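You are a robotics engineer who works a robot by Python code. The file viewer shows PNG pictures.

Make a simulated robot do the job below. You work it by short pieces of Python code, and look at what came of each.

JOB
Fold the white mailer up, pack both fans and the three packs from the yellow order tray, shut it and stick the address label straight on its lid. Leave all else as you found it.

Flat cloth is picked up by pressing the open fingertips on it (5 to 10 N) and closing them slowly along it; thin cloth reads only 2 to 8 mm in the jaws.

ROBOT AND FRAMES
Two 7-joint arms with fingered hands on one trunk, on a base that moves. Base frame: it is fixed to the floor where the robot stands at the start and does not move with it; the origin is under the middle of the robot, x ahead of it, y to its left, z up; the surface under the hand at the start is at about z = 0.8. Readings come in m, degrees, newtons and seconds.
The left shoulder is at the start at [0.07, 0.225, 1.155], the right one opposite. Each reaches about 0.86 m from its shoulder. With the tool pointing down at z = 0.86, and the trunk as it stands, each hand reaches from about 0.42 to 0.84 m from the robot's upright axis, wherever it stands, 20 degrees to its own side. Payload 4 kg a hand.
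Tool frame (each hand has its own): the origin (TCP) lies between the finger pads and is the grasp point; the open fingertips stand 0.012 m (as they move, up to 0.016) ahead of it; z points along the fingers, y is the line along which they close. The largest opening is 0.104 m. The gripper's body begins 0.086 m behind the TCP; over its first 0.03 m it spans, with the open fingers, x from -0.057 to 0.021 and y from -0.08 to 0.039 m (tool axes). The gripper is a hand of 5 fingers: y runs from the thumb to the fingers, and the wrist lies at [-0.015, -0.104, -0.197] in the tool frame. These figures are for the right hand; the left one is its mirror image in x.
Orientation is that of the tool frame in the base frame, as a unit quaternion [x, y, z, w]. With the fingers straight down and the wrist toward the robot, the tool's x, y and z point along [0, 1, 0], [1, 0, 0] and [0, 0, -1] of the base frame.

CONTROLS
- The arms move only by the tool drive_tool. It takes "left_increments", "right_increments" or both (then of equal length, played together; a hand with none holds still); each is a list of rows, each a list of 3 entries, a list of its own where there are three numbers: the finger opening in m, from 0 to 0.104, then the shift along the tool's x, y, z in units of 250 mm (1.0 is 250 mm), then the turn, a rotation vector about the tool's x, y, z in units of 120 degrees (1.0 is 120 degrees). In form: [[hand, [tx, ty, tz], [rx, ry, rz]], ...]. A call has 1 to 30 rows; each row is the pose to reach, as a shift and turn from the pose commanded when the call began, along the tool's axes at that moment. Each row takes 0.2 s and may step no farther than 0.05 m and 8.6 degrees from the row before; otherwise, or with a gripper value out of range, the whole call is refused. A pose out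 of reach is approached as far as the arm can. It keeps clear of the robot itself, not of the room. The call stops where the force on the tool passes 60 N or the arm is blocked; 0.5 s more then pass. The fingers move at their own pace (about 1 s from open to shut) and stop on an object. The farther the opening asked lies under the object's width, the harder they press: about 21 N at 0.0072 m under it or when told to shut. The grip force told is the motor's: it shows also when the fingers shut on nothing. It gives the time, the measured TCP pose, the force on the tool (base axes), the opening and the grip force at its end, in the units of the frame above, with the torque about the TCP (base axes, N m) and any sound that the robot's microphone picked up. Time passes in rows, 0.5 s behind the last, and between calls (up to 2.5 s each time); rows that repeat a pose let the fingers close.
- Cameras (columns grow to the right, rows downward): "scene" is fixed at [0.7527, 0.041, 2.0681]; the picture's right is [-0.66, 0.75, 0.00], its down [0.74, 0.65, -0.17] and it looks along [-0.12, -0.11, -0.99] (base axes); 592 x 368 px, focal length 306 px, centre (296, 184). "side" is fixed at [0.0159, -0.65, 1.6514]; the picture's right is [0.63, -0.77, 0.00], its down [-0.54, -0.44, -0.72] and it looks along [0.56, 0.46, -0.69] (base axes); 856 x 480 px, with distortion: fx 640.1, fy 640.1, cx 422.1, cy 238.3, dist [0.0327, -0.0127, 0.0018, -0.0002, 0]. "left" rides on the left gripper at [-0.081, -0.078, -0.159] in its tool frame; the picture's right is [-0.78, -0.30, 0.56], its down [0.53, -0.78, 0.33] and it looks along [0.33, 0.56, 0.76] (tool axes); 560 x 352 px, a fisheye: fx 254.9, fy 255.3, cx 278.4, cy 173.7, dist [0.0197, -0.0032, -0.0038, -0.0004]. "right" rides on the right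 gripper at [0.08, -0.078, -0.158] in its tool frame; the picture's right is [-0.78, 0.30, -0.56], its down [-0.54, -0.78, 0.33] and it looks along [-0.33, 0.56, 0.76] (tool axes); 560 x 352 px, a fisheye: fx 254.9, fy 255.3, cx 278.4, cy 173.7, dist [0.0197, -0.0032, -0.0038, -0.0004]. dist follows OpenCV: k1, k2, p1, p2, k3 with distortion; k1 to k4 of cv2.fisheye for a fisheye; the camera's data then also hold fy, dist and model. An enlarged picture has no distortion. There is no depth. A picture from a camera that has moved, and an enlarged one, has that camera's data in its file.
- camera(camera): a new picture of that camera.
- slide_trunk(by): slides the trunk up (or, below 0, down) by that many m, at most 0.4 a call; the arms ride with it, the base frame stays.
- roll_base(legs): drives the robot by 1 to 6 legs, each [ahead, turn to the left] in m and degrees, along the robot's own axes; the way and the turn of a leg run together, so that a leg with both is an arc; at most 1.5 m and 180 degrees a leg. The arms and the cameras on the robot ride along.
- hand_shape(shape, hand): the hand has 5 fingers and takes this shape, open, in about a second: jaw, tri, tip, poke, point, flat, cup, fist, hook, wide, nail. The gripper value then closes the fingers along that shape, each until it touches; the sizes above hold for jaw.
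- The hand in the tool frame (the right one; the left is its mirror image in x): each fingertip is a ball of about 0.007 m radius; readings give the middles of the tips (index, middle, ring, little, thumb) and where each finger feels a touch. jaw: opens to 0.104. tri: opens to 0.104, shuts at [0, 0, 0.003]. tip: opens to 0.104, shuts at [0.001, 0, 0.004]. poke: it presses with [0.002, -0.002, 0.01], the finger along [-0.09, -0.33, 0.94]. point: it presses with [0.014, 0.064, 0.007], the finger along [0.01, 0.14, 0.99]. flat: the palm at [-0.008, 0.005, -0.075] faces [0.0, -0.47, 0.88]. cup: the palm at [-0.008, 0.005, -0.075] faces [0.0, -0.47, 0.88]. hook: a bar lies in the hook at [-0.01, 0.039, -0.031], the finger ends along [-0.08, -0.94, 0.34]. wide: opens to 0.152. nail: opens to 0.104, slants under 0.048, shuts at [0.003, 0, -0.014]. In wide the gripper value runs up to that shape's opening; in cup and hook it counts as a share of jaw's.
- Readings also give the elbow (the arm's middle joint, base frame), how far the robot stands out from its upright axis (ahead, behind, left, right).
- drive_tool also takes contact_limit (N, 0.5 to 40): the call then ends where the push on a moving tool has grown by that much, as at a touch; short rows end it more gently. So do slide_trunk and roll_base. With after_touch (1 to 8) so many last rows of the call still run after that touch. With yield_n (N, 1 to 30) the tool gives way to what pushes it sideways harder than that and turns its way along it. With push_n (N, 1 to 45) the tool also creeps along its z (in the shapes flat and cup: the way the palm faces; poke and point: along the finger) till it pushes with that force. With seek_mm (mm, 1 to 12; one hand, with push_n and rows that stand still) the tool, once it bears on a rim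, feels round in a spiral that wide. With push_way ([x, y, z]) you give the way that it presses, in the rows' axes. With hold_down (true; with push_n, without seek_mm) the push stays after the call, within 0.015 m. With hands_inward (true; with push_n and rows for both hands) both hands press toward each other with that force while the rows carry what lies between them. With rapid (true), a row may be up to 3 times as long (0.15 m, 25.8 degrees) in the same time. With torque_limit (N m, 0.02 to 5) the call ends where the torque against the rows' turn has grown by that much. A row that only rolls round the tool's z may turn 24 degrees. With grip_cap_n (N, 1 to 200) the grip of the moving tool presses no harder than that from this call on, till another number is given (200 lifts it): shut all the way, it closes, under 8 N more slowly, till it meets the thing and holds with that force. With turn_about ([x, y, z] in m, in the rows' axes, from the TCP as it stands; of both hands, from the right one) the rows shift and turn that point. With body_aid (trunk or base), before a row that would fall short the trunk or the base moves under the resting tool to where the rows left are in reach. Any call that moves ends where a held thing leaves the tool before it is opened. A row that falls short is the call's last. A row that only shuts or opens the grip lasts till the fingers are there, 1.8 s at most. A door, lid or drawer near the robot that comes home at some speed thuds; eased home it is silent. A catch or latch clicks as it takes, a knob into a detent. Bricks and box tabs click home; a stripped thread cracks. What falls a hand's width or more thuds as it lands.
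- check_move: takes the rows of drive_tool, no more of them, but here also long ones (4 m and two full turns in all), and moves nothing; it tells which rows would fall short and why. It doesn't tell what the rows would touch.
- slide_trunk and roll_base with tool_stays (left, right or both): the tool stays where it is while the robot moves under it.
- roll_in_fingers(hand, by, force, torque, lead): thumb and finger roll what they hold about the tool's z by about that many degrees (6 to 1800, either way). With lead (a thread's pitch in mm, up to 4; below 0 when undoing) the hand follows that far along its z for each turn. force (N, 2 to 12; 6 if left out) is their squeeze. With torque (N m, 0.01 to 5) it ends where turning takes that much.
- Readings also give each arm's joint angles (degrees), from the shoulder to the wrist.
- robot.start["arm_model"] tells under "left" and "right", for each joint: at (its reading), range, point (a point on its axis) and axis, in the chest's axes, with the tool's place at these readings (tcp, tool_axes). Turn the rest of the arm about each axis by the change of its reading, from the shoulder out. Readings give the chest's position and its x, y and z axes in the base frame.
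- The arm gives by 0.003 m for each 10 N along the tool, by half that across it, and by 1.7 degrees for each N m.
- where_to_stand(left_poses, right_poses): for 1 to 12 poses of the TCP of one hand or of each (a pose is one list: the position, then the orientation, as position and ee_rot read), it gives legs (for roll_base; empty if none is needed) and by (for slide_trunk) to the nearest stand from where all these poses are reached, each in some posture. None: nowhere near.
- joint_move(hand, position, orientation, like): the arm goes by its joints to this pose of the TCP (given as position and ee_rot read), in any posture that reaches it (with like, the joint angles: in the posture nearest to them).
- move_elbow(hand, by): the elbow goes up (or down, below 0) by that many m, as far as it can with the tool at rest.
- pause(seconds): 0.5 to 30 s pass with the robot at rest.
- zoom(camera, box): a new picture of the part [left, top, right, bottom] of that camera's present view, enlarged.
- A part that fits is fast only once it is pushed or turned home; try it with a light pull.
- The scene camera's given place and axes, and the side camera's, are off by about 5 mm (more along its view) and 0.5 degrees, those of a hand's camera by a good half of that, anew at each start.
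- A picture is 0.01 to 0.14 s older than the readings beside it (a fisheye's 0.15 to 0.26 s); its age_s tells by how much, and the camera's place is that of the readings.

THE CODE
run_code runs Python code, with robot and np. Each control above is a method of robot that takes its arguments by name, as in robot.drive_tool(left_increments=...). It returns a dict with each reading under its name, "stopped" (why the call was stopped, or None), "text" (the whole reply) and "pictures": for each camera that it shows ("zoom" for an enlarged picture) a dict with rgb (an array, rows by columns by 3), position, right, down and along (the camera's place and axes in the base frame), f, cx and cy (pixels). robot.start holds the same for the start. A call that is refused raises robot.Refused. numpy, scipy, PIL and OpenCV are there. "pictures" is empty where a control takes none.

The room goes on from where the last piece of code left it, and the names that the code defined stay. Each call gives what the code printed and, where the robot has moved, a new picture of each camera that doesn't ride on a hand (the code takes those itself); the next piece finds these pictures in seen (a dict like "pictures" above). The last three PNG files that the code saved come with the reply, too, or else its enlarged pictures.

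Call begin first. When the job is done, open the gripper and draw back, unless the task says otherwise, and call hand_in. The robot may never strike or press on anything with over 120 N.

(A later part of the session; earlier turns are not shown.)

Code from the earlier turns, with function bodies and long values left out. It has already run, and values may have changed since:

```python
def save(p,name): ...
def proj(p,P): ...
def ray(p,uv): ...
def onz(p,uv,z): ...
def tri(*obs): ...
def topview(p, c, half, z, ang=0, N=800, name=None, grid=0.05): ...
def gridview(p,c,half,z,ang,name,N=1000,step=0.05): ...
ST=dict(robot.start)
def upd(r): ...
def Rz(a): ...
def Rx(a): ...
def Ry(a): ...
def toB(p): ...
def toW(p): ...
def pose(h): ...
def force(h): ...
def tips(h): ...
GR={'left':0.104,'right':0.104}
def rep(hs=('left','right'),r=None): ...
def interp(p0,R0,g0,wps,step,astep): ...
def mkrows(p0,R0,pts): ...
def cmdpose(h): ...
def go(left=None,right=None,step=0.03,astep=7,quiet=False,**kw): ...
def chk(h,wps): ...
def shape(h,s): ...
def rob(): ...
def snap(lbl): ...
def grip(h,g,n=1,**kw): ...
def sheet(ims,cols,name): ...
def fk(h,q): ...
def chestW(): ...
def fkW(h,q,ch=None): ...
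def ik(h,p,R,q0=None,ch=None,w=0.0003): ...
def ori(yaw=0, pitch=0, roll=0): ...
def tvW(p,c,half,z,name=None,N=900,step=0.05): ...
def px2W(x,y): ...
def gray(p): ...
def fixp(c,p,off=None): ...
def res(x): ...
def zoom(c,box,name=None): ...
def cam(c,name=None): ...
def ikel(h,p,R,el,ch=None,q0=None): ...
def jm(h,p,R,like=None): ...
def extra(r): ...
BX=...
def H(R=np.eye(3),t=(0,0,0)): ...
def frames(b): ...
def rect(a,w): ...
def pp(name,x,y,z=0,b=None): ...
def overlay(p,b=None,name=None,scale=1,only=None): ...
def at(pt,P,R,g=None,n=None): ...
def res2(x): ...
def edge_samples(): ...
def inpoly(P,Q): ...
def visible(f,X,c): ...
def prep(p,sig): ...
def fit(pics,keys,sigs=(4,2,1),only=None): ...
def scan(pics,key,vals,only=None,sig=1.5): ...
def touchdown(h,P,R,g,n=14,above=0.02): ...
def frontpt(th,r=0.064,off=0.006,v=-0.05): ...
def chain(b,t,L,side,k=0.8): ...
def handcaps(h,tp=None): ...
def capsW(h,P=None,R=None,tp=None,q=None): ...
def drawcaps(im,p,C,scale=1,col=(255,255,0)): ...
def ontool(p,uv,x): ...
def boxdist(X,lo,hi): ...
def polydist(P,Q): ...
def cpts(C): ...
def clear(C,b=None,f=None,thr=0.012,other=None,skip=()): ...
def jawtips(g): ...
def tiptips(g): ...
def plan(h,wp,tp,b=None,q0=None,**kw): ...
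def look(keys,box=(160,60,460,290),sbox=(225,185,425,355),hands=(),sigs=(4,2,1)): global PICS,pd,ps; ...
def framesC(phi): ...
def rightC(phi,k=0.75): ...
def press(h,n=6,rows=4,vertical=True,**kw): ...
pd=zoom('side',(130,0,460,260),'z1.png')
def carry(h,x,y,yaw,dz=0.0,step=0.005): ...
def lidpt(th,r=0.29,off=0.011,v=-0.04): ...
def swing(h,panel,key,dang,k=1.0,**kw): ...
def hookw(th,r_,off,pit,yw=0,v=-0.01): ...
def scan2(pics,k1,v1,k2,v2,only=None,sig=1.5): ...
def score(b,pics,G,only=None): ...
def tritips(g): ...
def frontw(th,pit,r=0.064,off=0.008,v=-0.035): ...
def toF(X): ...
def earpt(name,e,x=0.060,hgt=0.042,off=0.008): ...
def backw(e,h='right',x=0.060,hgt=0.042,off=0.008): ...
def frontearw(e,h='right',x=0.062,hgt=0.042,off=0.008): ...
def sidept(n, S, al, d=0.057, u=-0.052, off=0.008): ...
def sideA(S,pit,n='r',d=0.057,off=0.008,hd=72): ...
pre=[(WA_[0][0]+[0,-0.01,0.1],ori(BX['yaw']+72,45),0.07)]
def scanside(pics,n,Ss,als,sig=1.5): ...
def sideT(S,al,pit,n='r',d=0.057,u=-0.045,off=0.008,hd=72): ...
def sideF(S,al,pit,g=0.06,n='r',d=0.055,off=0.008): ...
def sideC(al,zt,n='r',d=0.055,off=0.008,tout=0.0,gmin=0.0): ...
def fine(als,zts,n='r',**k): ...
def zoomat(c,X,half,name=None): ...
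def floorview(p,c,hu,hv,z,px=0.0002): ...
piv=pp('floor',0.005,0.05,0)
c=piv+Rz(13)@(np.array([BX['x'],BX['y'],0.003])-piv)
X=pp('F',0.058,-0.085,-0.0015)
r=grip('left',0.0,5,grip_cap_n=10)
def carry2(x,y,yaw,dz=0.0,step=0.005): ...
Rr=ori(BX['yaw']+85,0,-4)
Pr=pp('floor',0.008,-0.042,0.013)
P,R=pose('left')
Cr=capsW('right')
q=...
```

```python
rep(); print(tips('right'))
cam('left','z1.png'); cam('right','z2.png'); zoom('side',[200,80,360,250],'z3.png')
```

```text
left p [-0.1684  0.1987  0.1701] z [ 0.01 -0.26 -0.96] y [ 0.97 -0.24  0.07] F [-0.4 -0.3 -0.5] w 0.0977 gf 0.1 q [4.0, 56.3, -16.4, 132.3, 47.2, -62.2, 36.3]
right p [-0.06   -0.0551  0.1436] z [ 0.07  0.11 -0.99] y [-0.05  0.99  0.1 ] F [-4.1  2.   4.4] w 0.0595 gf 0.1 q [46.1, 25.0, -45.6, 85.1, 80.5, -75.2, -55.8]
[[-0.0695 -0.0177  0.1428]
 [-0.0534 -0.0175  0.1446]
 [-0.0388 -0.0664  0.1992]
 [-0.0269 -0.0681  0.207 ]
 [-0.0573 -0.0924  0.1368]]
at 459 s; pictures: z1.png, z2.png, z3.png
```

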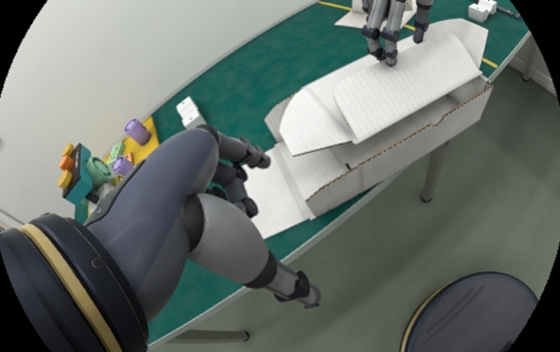

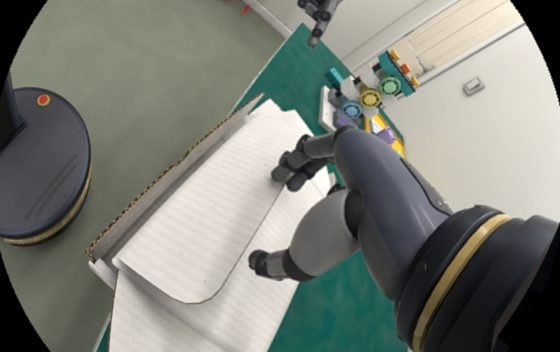

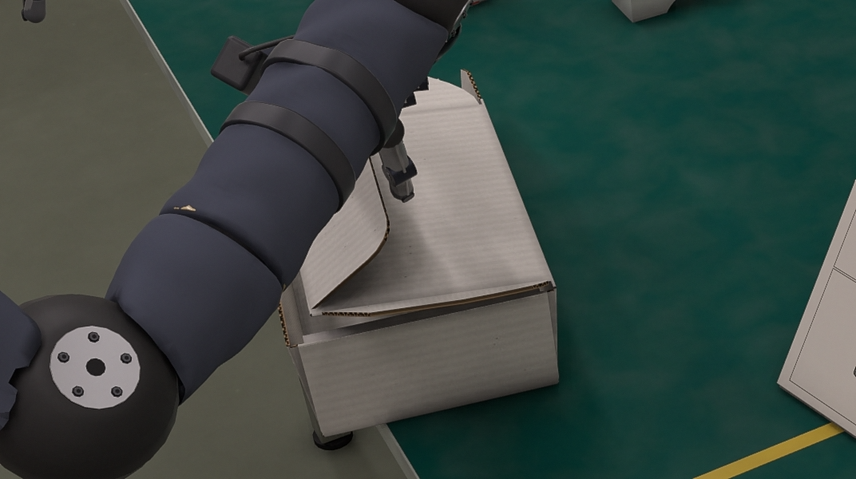

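```python
P,R=pose('right')
go(right=[(P+[0,0,0.06],R,None)],step=0.008,contact_limit=6)
cam('left','z1.png')
go(right=[(P+[-0.02,0,0.14],R,None)],step=0.01,contact_limit=6)
cam('left','z2.png'); zoom('side',[160,20,400,250],'z3.png')
```

```text
> heard: click, click | stops so far: 2, the hardest at 66 N
right p [-0.0593 -0.0547  0.201 ] z [ 0.07  0.09 -0.99] y [-0.04  0.99  0.09] F [-0.2  0.6 -0.3] w 0.0593 gf 0.1 q [51.0, 25.5, -44.3, 89.3, 81.5, -79.8, -49.0]
  > stops so far: 2, the hardest at 66 N
right p [-0.0789 -0.0562  0.2837] z [ 0.07  0.11 -0.99] y [-0.05  0.99  0.1 ] F [ 0.3 -0.2  0. ] w 0.0593 gf 0.0 q [57.0, 26.6, -41.1, 95.9, 85.9, -86.3, -40.0]
at 465 s; pictures: scene, side, z1.png, z2.png, z3.png
```

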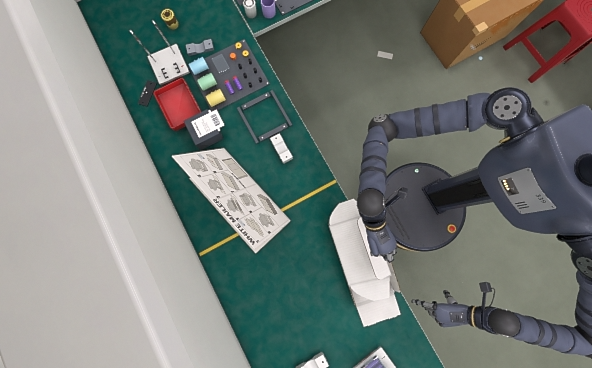

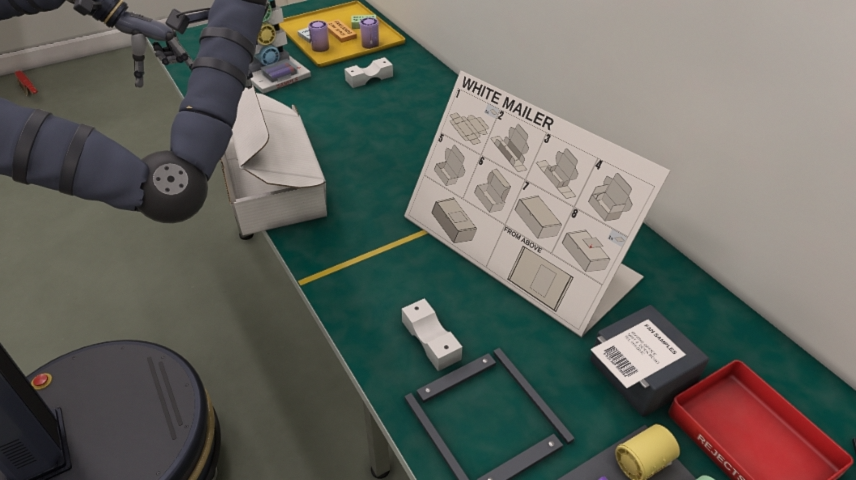

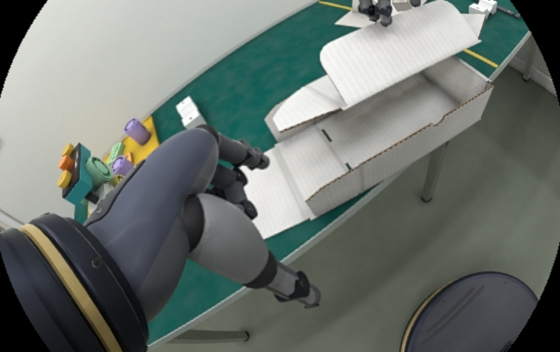

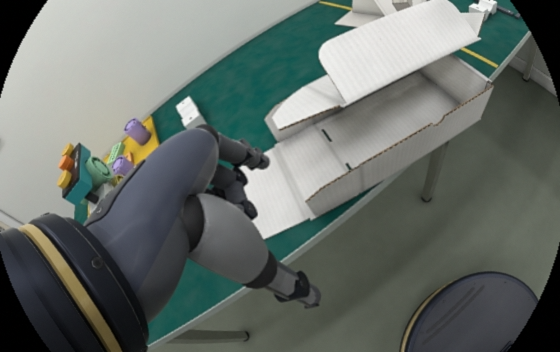

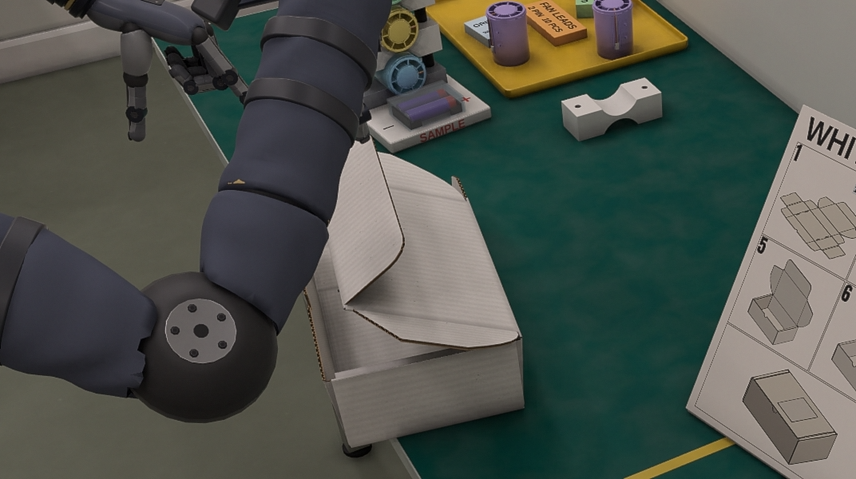

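```python
go(right=[((-0.16,-0.24,0.3),ori(45,5),None)],step=0.025)
look(None,box=(160,40,400,270),hands=('left','right'))
BX.update(L=70,T=-100,B=85)
only=['floor','F','B','Sr','Sl','Il','eFl','eBl']
for yaw in (-6,-10,-14):
    BX.update(x=-0.056,y=-0.044,yaw=yaw); fit(PICS,['x','y','yaw'],only=only)
scan2(PICS,'L',np.arange(50,90,2.),'B',np.arange(78,94,2.),only=['L','wl','wr','B','eBl'])
scan(PICS,'T',np.arange(-140,-60,2.),only=['T']); fit(PICS,['x','y','yaw','F','B','L','T','wl','wr','eFl','eBl'],sigs=(2,1))
overlay(pd,name='z1.png'); overlay(PICS[2],name='z2.png',scale=2); overlay(PICS[3],name='z3.png',scale=2)
```

```text
> stops so far: 2, the hardest at 66 N
right p [-0.1597 -0.2398  0.3009] z [ 0.06  0.07 -1.  ] y [0.7  0.71 0.09] F [-0.7  0.4  0.4] w 0.0593 gf 0.0 q [30.7, 65.7, -16.7, 129.1, 81.7, -73.2, 2.3]
{'x': -0.056, 'y': -0.0435, 'yaw': -10.5} 727
{'x': -0.0555, 'y': -0.0435, 'yaw': -10.3} 727
{'x': -0.0555, 'y': -0.043, 'yaw': -10.3} 729
L B (np.float64(486.9988068370381), np.float64(72.0), np.float64(84.0))
T -118.0 183 med 99
{'x': -0.056, 'y': -0.0427, 'yaw': -10.5, 'F': 85.5, 'B': 84.0, 'L': 72.8, 'T': -119.9, 'wl': 0.0, 'wr': -19.7, 'eFl': -0.1, 'eBl': -2.1} 1467
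at 468 s; pictures: scene, side, z1.png, z2.png, z3.png
```

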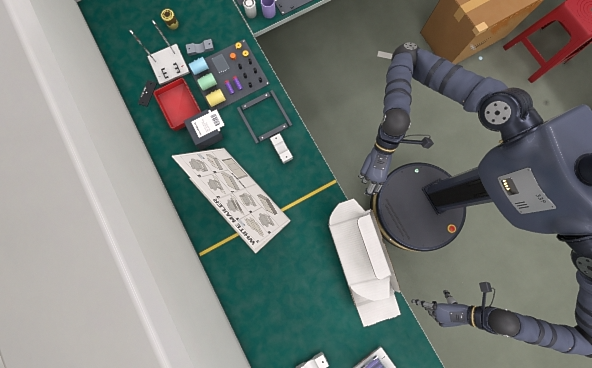

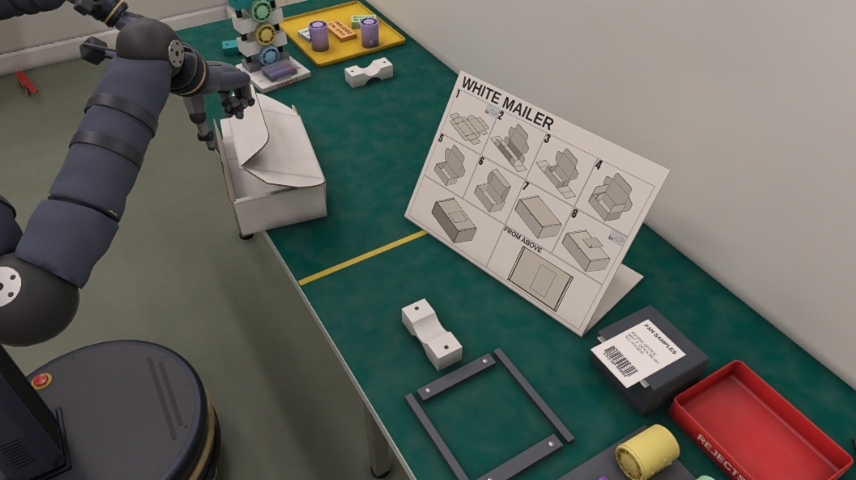

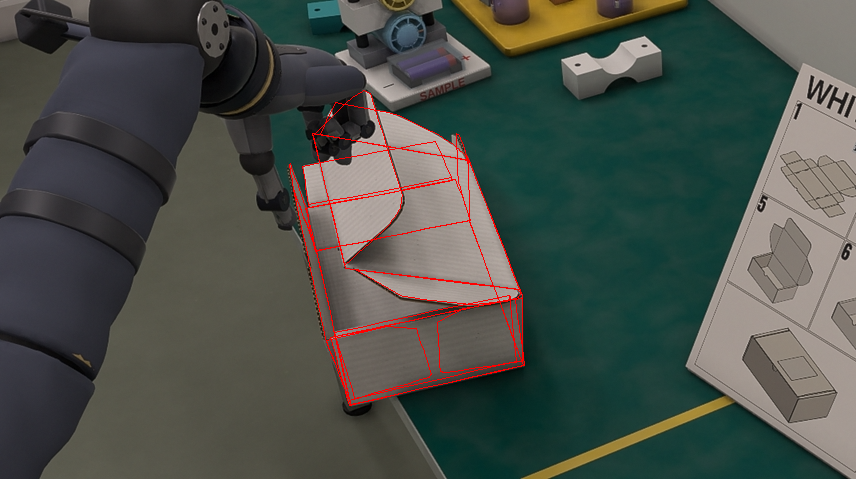

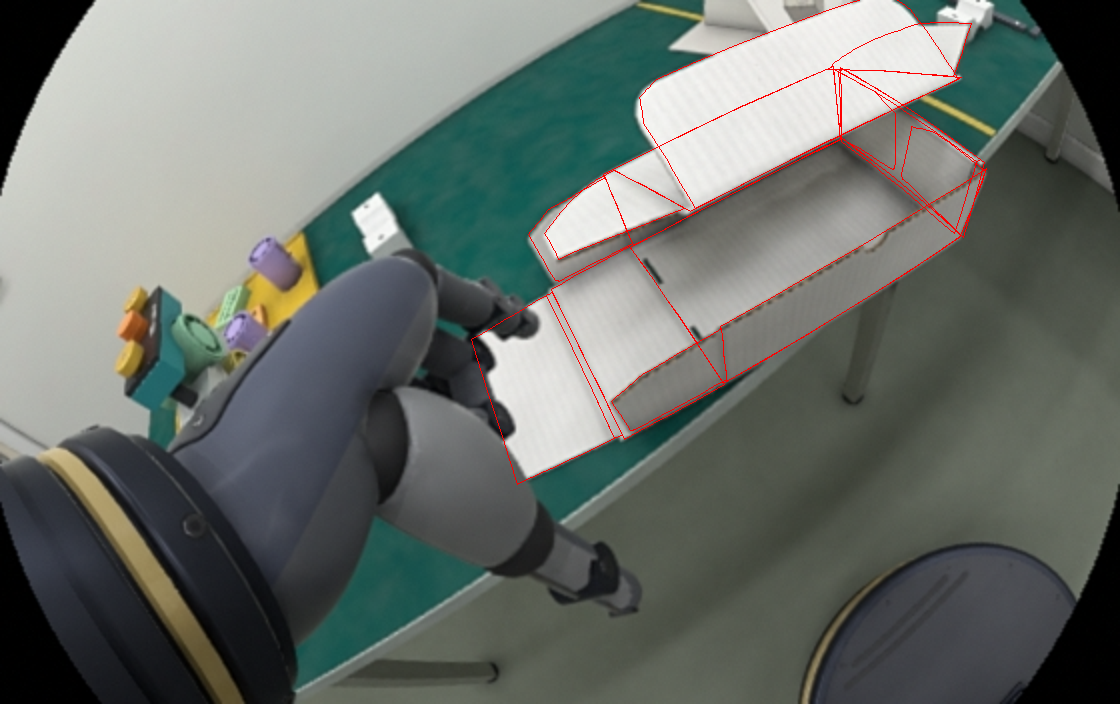

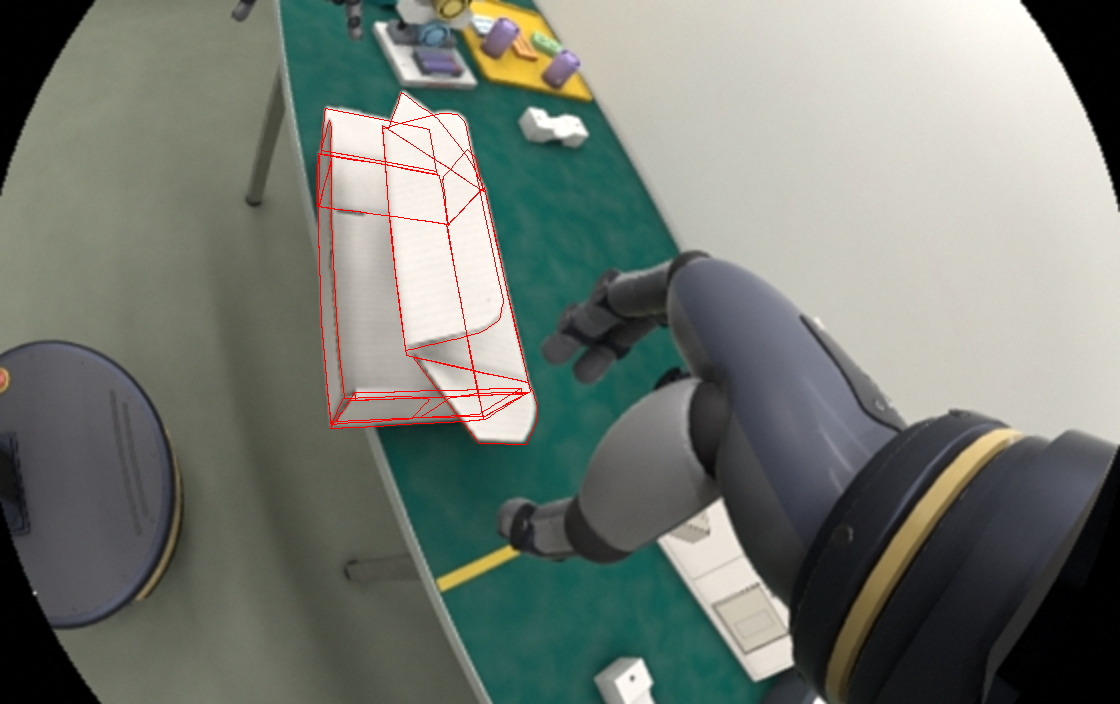

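```python
_go=go
class Halt(Exception): pass
def go(*a,touch_ok=False,**k):
    r=_go(*a,**k)
    if r['stopped'] and not touch_ok: raise Halt(r['stopped'])
    if 'out of reach' in r['text']:
        print(extra(r)); raise Halt('short')
    return r
_extra2=extra
def extra(r): return ' | '.join(s for s in _extra2(r).split(' | ') if 'stops so far' not in s)
def touchdown(h,P,R,g,n=14,above=0.02):
    go(**{h:[((P[0],P[1],P[2]+above),R,g)]},quiet=True,contact_limit=4)
    go(**{h:[((P[0],P[1],P[2]-0.002),R,g)]},step=0.004,quiet=True,contact_limit=4,touch_ok=True)
    if abs(pose(h)[0][2]-P[2])>0.007: raise Halt('touch at wrong height')
    return press(h,n,6)
def pathclear(h,wps,tp,b=None,thr=0.015,other=None,skip=(),step=0.015):
    pts=interp(*pose(h),GR[h],wps,step,6); q=None; worst={}
    for i,(P,R,g) in enumerate(pts):
        q=ik(h,P,R,q)[0] if i%3==0 or q is None else q
        for k,v in clear(capsW(h,P,R,tp,q if i%3==0 else None),b,thr=thr,other=other,skip=skip).items():
            if v<worst.get(k,(99,))[0]: worst[k]=(v,i)
    print(h,'path',len(pts),dict(sorted(worst.items(),key=lambda kv:kv[1])))
    return worst
shape('left','jaw')
Rl=ori(BX['yaw']-45); Pl=pp('floor',-0.005,0.25,0.013)
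wl_=[(Pl+[0,0,0.1],Rl,0.075),(Pl,Rl,0.075)]
pathclear('left',wl_,jawtips(0.075),skip=('Il','Al','Sl','table'),thr=0.03)
plan('left',(Pl,Rl),jawtips(0.075),{**BX,'L':96},skip=('Il','Al','Sl','table'),thr=0.03)
def fl(u,v,z): return pp('floor',u,v,z)
IX=np.array([0.0,0.0495,0.004]); VT=0.05
def tk(u,z,pit,yw=15): return at(IX,fl(u,VT,z),ori(BX['yaw']+yw,pit),0.085)
print(toF(pp('T',0,0)),toF(pp('T',0.0755,0)), toF(pp('T',0,0,b={**BX,'L':96})),toF(pp('T',0.0755,0,b={**BX,'L':96})))
Cl=capsW('left',Pl,Rl,jawtips(0.075),ik('left',Pl,Rl)[0])
for (u,z,p),L,T in(((0.03,0.165,0),73,-120),((0.0,0.16,0),80,-115),((-0.03,0.135,0),96,-112),((-0.062,0.142,10),96,-88),((-0.10,0.138,15),96,-55),((-0.127,0.108,15),96,-15)):
    plan('right',tk(u,z,p),tritips(0.085),{**BX,'L':L,'T':T},other=Cl,thr=0.02)
```

```text
left path 18 {'f0-wl': (12, 13), 'f1-wl': (23, 13), 'palm-wl': (25, 15)}
left [-0.015  0.204  0.016] q [ 31.  30. -32.  74.  65. -62. -45.]  {'f0-wl': 20, 'palm-wl': 28}
[-0.0565  0.      0.144 ] [0.0039 0.     0.1893] [-0.0695  0.      0.0811] [-0.0319  0.      0.1465]
right [-0.067 -0.003  0.172] q [ 43.  11. -54. 104.  13. -97.  52.]  {'f2-T': 7, 'th-L': 15, 'th-T': 16, 'f3-T': 18, 'f0-T': 19}
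right [-0.096  0.003  0.167] q [  40.   11.  -55.  109.   11. -100.   54.]  {'f0-T': 6, 'f2-T': 9, 'f1-T': 15}
right [-0.126  0.008  0.142] q [  35.   11.  -57.  112.    6. -100.   55.]  {'f0-T': 3, 'f1-T': 9, 'f2-T': 15}
right [-0.157  0.014  0.14 ] q [ 25.  10. -60. 120. -12. -97.  55.]  {'f0-T': -3, 'f1-T': 2, 'f2-T': 16}
right [-0.194  0.021  0.132] q [ 17.  10. -65. 124. -25. -94.  55.]  {'f0-T': -4, 'f1-T': 0}
right [-0.22   0.026  0.102] q [ 11.  11. -67. 122. -31. -91.  57.]  {'f0-T': 1, 'f1-T': 2}
at 468 s; pictures: scene, side
```

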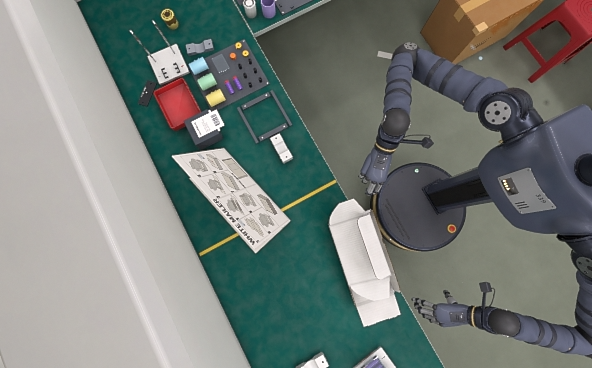

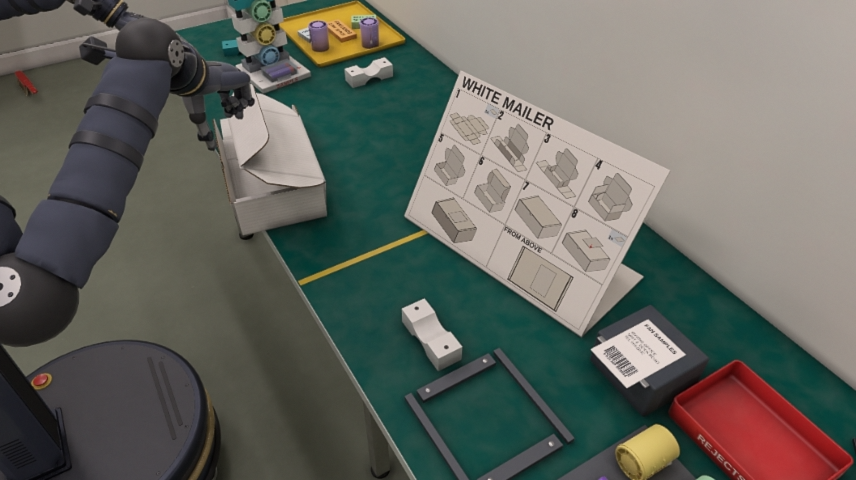

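```python
Pl=pp('floor',-0.008,0.253,0.013)
go(left=[(Pl+[-0.03,0.02,0.1],Rl,0.075),(Pl+[0,0.005,0.04],Rl,0.075)],step=0.02,contact_limit=4,quiet=True)
touchdown('left',Pl,Rl,0.075,18)
w0=tk(0.03,0.165,0); wp=[(w0[0]+[0,0,0.07],w0[1],0.085),w0]
pathclear('right',wp,tritips(0.085),other=capsW('left'))
go(right=wp,step=0.02,contact_limit=4)
go(right=[tk(*a) for a in((0.0,0.16,0),(-0.03,0.137,0),(-0.062,0.140,8))],step=0.007,contact_limit=10)
BX.update(L=92,T=-85)
look(['L','T'],box=(160,40,400,270),hands=('left','right')); save(PICS[2],'z2.png'); save(PICS[3],'z3.png')
```

```text
press left_mean force: [-2.15, 1.41, 14.98] | left_still pressing with: 18 | left_touch: [-, [0.0088, 0.0441, 0.0118], -, -, [-0.004, -0.0518, 0.0107]] | right_mean force: [0.06, -0.08, -0.04] None
left p [-0.0173  0.2063  0.0129] z [ 0.02 -0.   -1.  ] y [ 0.57 -0.82  0.01] F [-4.1  1.  18.1] w 0.0744 gf 0.0 q [33.2, 34.3, -38.6, 73.8, 70.0, -56.5, -44.0]
right path 23 {'f2-T': (7, 22), 'th-L': (15, 22)}
  > left_still pressing with: 18 | left_touch: [[-0.0101, 0.0486, 0.0107], [0.0078, 0.0442, 0.0111], -, -, [-0.0045, -0.0521, 0.0108]]
right p [-0.0645 -0.0036  0.1706] z [-0. -0. -1.] y [ 1.    0.07 -0.  ] F [-0.6 -0.4 -0.4] w 0.084 gf 0.1 q [51.0, 15.0, -62.8, 102.9, 20.8, -93.7, 60.5]
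  > left_still pressing with: 18 | left_touch: [[-0.0101, 0.0484, 0.0109], [0.008, 0.0438, 0.0109], -, -, [-0.0038, -0.0518, 0.0114]] | right_touch: [[0.0113, 0.0423, -0.0207], -, -, -, -] | heard: click, click
right p [-0.1565  0.0135  0.1393] z [ 0.14  0.01 -0.99] y [0.99 0.08 0.14] F [0.9 0.4 0.5] w 0.0848 gf 0.1 q [42.0, 16.4, -74.3, 118.7, 2.3, -99.1, 72.2]
{'L': 94.9, 'T': -83.5} 868
at 502 s; pictures: scene, side, z1.png, z2.png, z3.png
```

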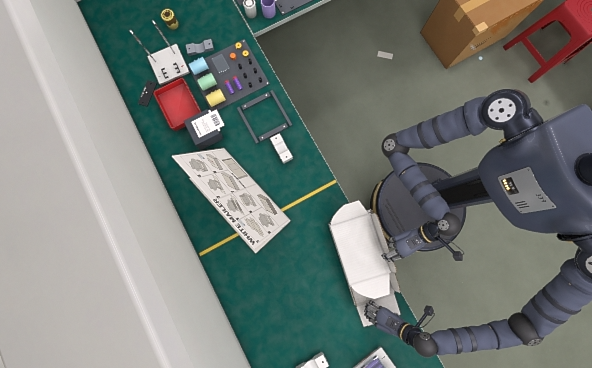

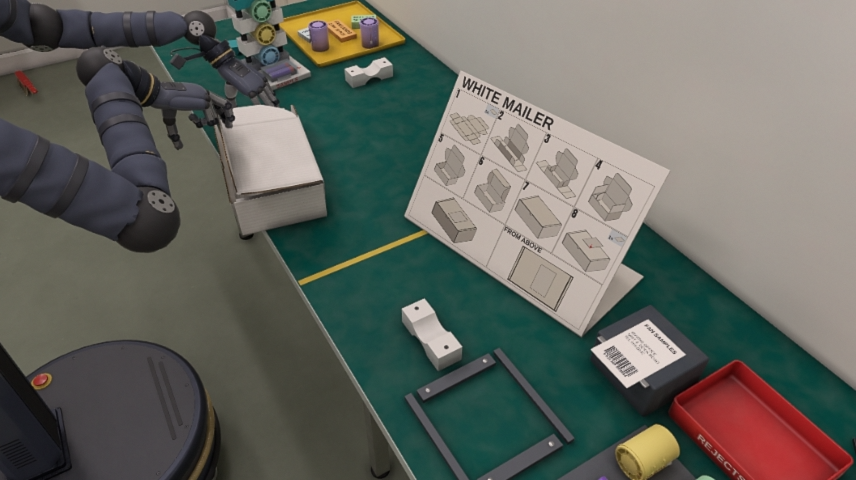

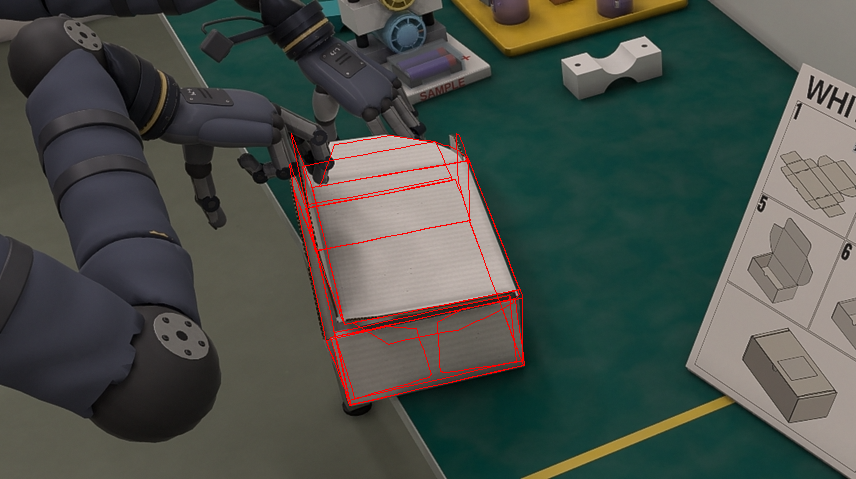

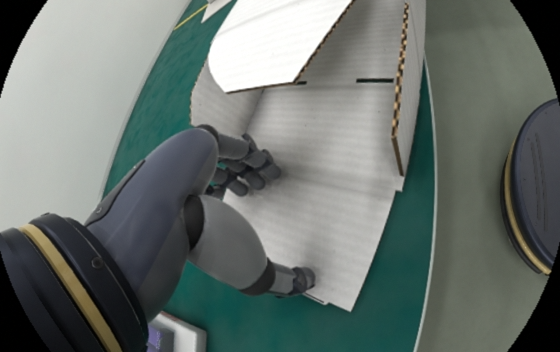

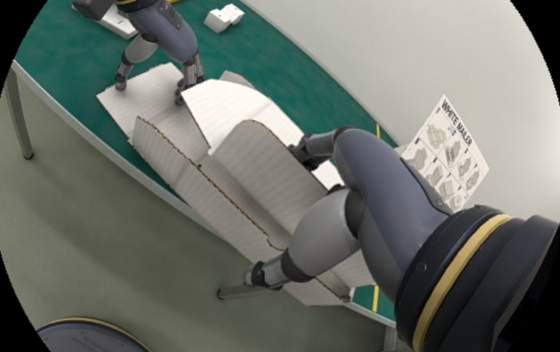

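```python
go(right=[tk(*a) for a in((-0.085,0.142,12),(-0.105,0.133,15),(-0.12,0.118,15),(-0.128,0.103,15))],step=0.006,contact_limit=10)
BX.update(L=95,T=-15)
look(['L','T'],box=(160,40,400,270),hands=('left','right')); save(PICS[3],'z2.png')
go(right=[tk(*a) for a in((-0.122,0.125,15),(-0.10,0.15,12),(-0.075,0.18,10),(-0.06,0.22,8),(-0.06,0.25,8))],step=0.012,contact_limit=6)
BX.update(L=73,T=-45)
look(None,box=(160,40,400,270),hands=('left','right')); scan2(PICS,'L',np.arange(60,90,2.),'T',np.arange(-80,-20,3.),only=['L','T','wl']); fit(PICS,['x','y','yaw','L','T','B','F','wr'],sigs=(2,1)); overlay(pd,name='z1.png'); overlay(PICS[3],name='z3.png',scale=2)
```

```text
> left_still pressing with: 18 | left_touch: [[-0.01, 0.0482, 0.0116], [0.0077, 0.0436, 0.0116], -, -, [-0.005, -0.0517, 0.0109]] | right_touch: [[0.0092, 0.0469, 0.0089], -, -, -, -]
right p [-0.2232  0.026   0.0967] z [ 0.26  0.02 -0.96] y [0.96 0.08 0.26] F [ 2.2 -0.4  0.4] w 0.0845 gf 0.1 q [34.7, 16.1, -88.1, 121.2, -16.9, -100.2, 80.9]
{'L': 96.8, 'T': -16.4} 708
  > left_still pressing with: 18 | left_touch: [[-0.0107, 0.0474, 0.0111], [0.0077, 0.0436, 0.0107], -, -, [-0.004, -0.0517, 0.0112]]
right p [-0.1524  0.0136  0.2498] z [ 0.13  0.01 -0.99] y [0.99 0.08 0.13] F [0.2 0.5 0.6] w 0.0844 gf 0.1 q [53.2, 11.9, -65.7, 124.4, 15.4, -112.9, 69.1]
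L T (np.float64(311.75724654079494), np.float64(80.0), np.float64(-32.0))
{'x': -0.0584, 'y': -0.0427, 'yaw': -10.9, 'L': 78.9, 'T': -33.0, 'B': 84.4, 'F': 87.0, 'wr': -25.0} 1006
at 513 s; pictures: scene, side, z2.png, z1.png, z3.png
```

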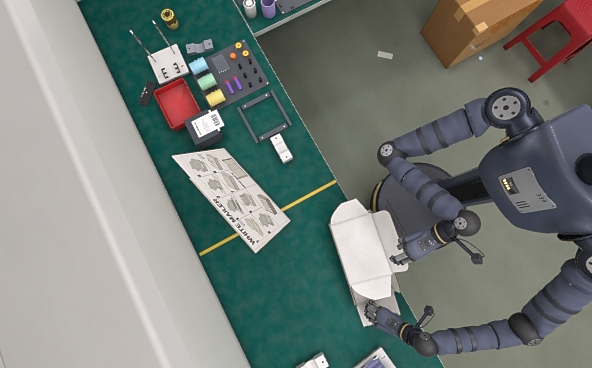

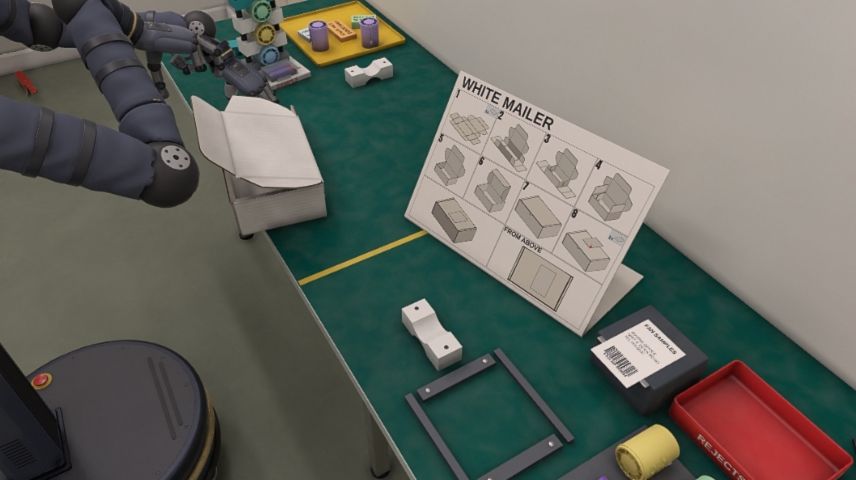

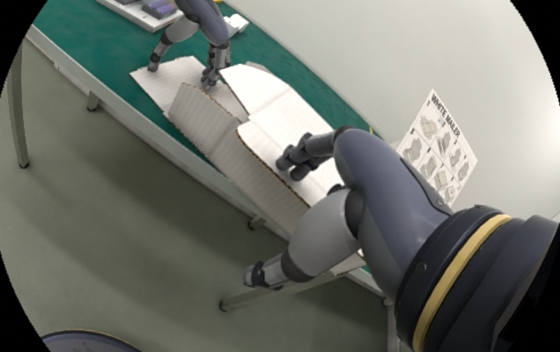

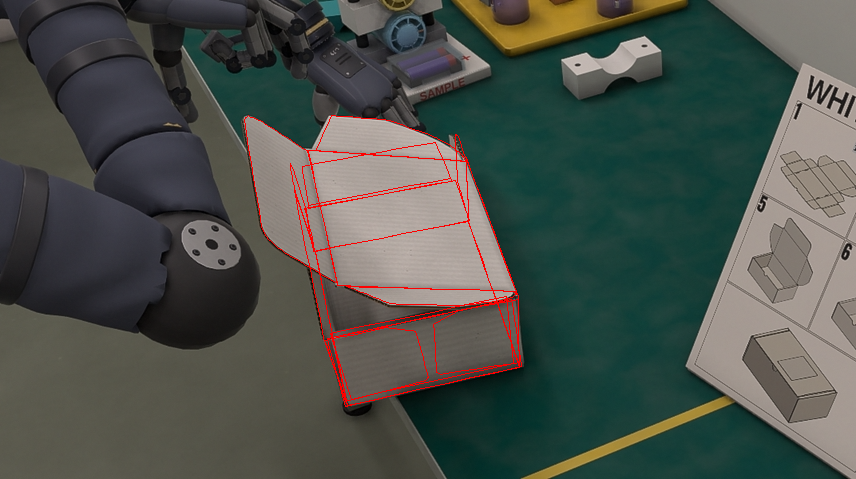

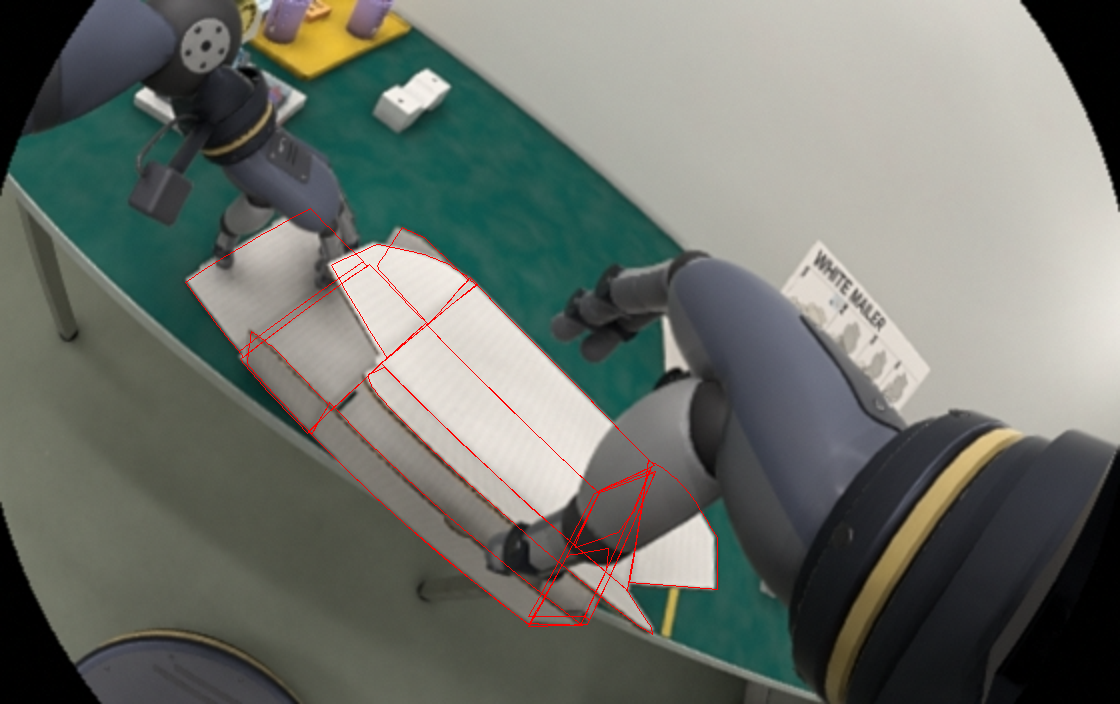

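```python
go(right=[((-0.2,-0.1,0.25),ori(25,10),None)],step=0.025,quiet=True)
shape('right','flat'); FP=np.array(ST['right_fingertips']); print(FP); MF=FP[1]
def lidw(L,pit,x=0.135,off=0.010,v=0.02,hd=15): return at(MF,pp('L',x,v,off,{**BX,'L':L}),ori(BX['yaw']+hd,pit))
Cl=capsW('left'); q=None
w0=at(MF,fl(-0.17,0.02,0.106),ori(BX['yaw']+15,28)); w1=at(MF,fl(-0.04,0.02,0.106),ori(BX['yaw']+15,28))
pre=[(w0[0]+[-0.0,-0.03,0.1],w0[1],None),w0,w1]
pathclear('right',pre,FP,other=Cl)
WL=[(79,28),(60,30),(40,30),(20,25),(0,20),(-20,12),(-38,5)]
for L,p in WL: q=plan('right',lidw(L,p),FP,{**BX,'L':L},q0=q,other=Cl,thr=0.02)
print(chk('right',pre+[lidw(*a) for a in WL]).split('\n')[0])
for L in(60,30,0,-38): print(L,clear(Cl,{**BX,'L':L},skip=('Il','Al','Sl','table'),thr=0.02))
```

```text
left_still pressing with: 18 | left_touch: [[-0.0096, 0.0485, 0.0108], [0.0083, 0.0447, 0.0102], -, -, [-0.0047, -0.0517, 0.01]] | right hand out of reach, approached as far as the arm can: row 5 (row 5: joint 4 at its end (1 is at the shoulder); short by 0.019 m and 3.0 degrees)
Traceback (most recent call last):
  File "code84", line 2, in <module>
    go(right=[((-0.2,-0.1,0.25),ori(25,10),None)],step=0.025,quiet=True)
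    ~~^^^^^^^^^^^^^^^^^^^^^^^^^^^^^^^^^^^^^^^^^^^^^^^^^^^^^^^^^^^^^^^^^^
  File "code81", line 8, in go
    print(extra(r)); raise Halt('short')
                     ^^^^^^^^^^^^^^^^^^^
Halt: short
at 514 s; pictures: scene, side
```

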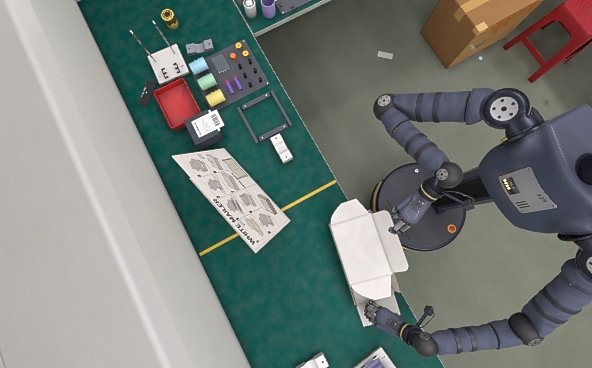

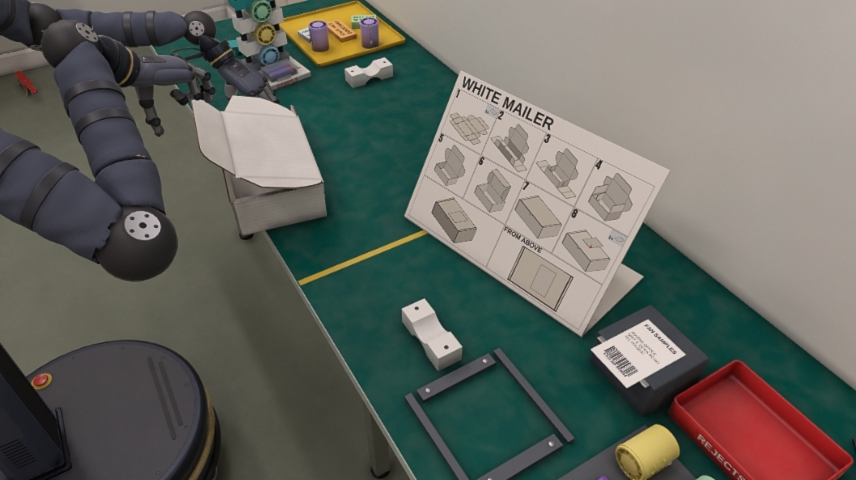

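```python
rep('right')
go(right=[((-0.2,-0.2,0.22),ori(40,12),None)],step=0.025,quiet=True)
shape('right','flat'); FP=np.array(ST['right_fingertips']); print(FP); MF=FP[1]
def lidw(L,pit,hd,x=0.135,off=0.010,v=0.02): return at(MF,pp('L',x,v,off,{**BX,'L':L}),ori(BX['yaw']+hd,pit))
Cl=capsW('left'); q=None
w0=at(MF,fl(-0.15,-0.08,0.106),ori(BX['yaw']+45,28)); w1=at(MF,fl(-0.04,0.02,0.106),ori(BX['yaw']+35,28))
pre=[((-0.26,-0.24,0.14),ori(45,22),None),w0,w1]
pathclear('right',pre,FP,other=Cl)
WL=[(79,28,35),(60,30,30),(40,30,25),(20,25,20),(0,20,15),(-20,12,15),(-38,5,15)]
for a in WL: q=plan('right',lidw(*a),FP,{**BX,'L':a[0]},q0=q,other=Cl,thr=0.02)
print(chk('right',pre+[lidw(*a) for a in WL]).split('\n')[0])
for L in(60,30,0,-38): print(L,clear(Cl,{**BX,'L':L},skip=('Il','Al','Sl','table'),thr=0.02))
```

```text
right p [-0.1931 -0.0834  0.2502] z [ 0.16  0.06 -0.99] y [0.91 0.37 0.17] F [-0.9  0.5 -0.2] w 0.0844 gf 0.0 q [46.9, 39.2, -57.8, 144.0, 28.2, -94.0, 57.0]
left_still pressing with: 18 | left_touch: [[-0.0096, 0.0478, 0.0106], [0.0069, 0.0433, 0.0107], -, -, [-0.0034, -0.0519, 0.0099]] | right hand out of reach, approached as far as the arm can: row 1 (row 1: joint 4 at its end (1 is at the shoulder); short by 0.02 m and 3.0 degrees)
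Traceback (most recent call last):
  File "code85", line 3, in <module>
    go(right=[((-0.2,-0.2,0.22),ori(40,12),None)],step=0.025,quiet=True)
    ~~^^^^^^^^^^^^^^^^^^^^^^^^^^^^^^^^^^^^^^^^^^^^^^^^^^^^^^^^^^^^^^^^^^
  File "code81", line 8, in go
    print(extra(r)); raise Halt('short')
                     ^^^^^^^^^^^^^^^^^^^
Halt: short
at 515 s; pictures: scene, side
```

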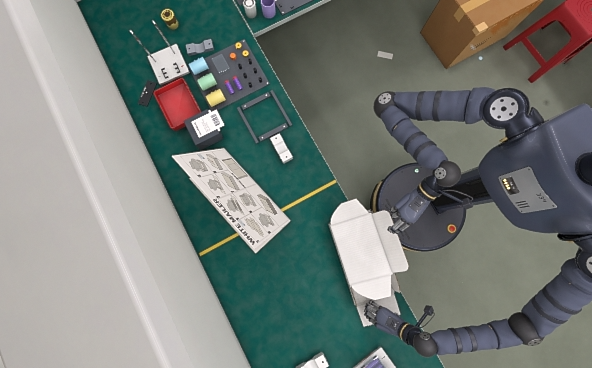

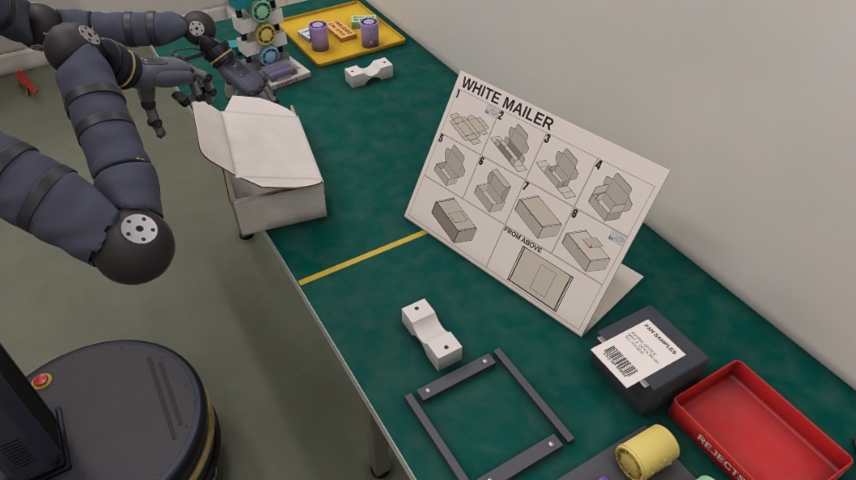

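```python
w_=[((-0.15,-0.10,0.25),ori(28,8),None),((-0.15,-0.24,0.24),ori(45,8),None),((-0.2,-0.3,0.16),ori(50,15),None),((-0.25,-0.26,0.12),ori(45,22),None)]
print(chk('right',w_).split('\n')[0]); pathclear('right',w_,tritips(0.085))
go(right=w_,step=0.025,quiet=True)
shape('right','flat'); FP=np.array(ST['right_fingertips']); print(FP); MF=FP[1]
def lidw(L,pit,hd,x=0.135,off=0.010,v=0.02): return at(MF,pp('L',x,v,off,{**BX,'L':L}),ori(BX['yaw']+hd,pit))
Cl=capsW('left'); q=None
w0=at(MF,fl(-0.15,-0.08,0.106),ori(BX['yaw']+45,28)); w1=at(MF,fl(-0.04,0.02,0.106),ori(BX['yaw']+35,28))
pre=[w0,w1]
pathclear('right',pre,FP,other=Cl)
WL=[(79,28,35),(60,30,30),(40,30,25),(20,25,20),(0,20,15),(-20,12,15),(-38,5,15)]
for a in WL: q=plan('right',lidw(*a),FP,{**BX,'L':a[0]},q0=q,other=Cl,thr=0.02)
print(chk('right',pre+[lidw(*a) for a in WL]).split('\n')[0])
for L in(60,30,0,-38): print(L,clear(Cl,{**BX,'L':L},skip=('Il','Al','Sl','table'),thr=0.02))
```

```text
every row is in reach
right path 27 {}
[[ 0.0108  0.093  -0.0209]
 [-0.01    0.1025 -0.0148]
 [-0.0325  0.0933 -0.0202]
 [-0.0544  0.0685 -0.0276]
 [ 0.0476  0.0531 -0.046 ]]
right path 22 {'f2-L': (4, 21), 'f2-T': (5, 21), 'f1-L': (5, 21), 'f0-L': (5, 21), 'f0-T': (5, 21), 'f1-T': (6, 21), 'f3-L': (9, 21), 'f3-T': (9, 21), 'f3-F': (14, 16)}
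right [-0.177 -0.04   0.052] q [-26. -18.  -8. 118.  20. -38. -45.]  {'f2-L': 1, 'f1-L': 2, 'f2-T': 2, 'f1-T': 2, 'f0-T': 4, 'f3-L': 5, 'f0-L': 5, 'f3-T': 5}
right [-0.16  -0.035  0.091] q [-25. -20. -12. 122.   8. -38. -34.]  {'f2-L': 2, 'f1-L': 3, 'f1-T': 10, 'f2-T': 11, 'f3-L': 13, 'f0-L': 14, 'f0-T': 14, 'f3-T': 17}
right [-0.131 -0.034  0.126] q [-19. -20. -16. 123.  -8. -42. -17.]  {'f2-L': 3, 'f1-L': 3, 'f2-T': 17, 'f1-T': 17, 'f3-L': 18, 'f0-L': 18}
right [-0.096 -0.036  0.156] q [ -7. -20. -19. 121. -20. -56.  -4.]  {'f1-L': 3, 'f2-L': 5, 'f2-T': 19, 'f1-T': 19, 'f0-L': 20}
right [-0.055 -0.037  0.17 ] q [  5. -20. -18. 114. -25. -67.   4.]  {'f1-L': 3, 'f2-L': 7, 'f0-L': 19, 'f1-T': 19}
right [-0.016 -0.046  0.174] q [ 18. -20. -13. 104. -21. -77.   4.]  {'f1-L': 3, 'f2-L': 8, 'f0-L': 19, 'f1-T': 19}
right [ 0.016 -0.053  0.165] q [ 27. -20.  -8.  93. -18. -81.   3.]  {'f1-L': 3, 'f2-L': 9, 'f0-L': 18, 'f1-T': 19}
every row is in reach
60 {}
30 {}
0 {}
-38 {}
at 520 s; pictures: scene, side
```

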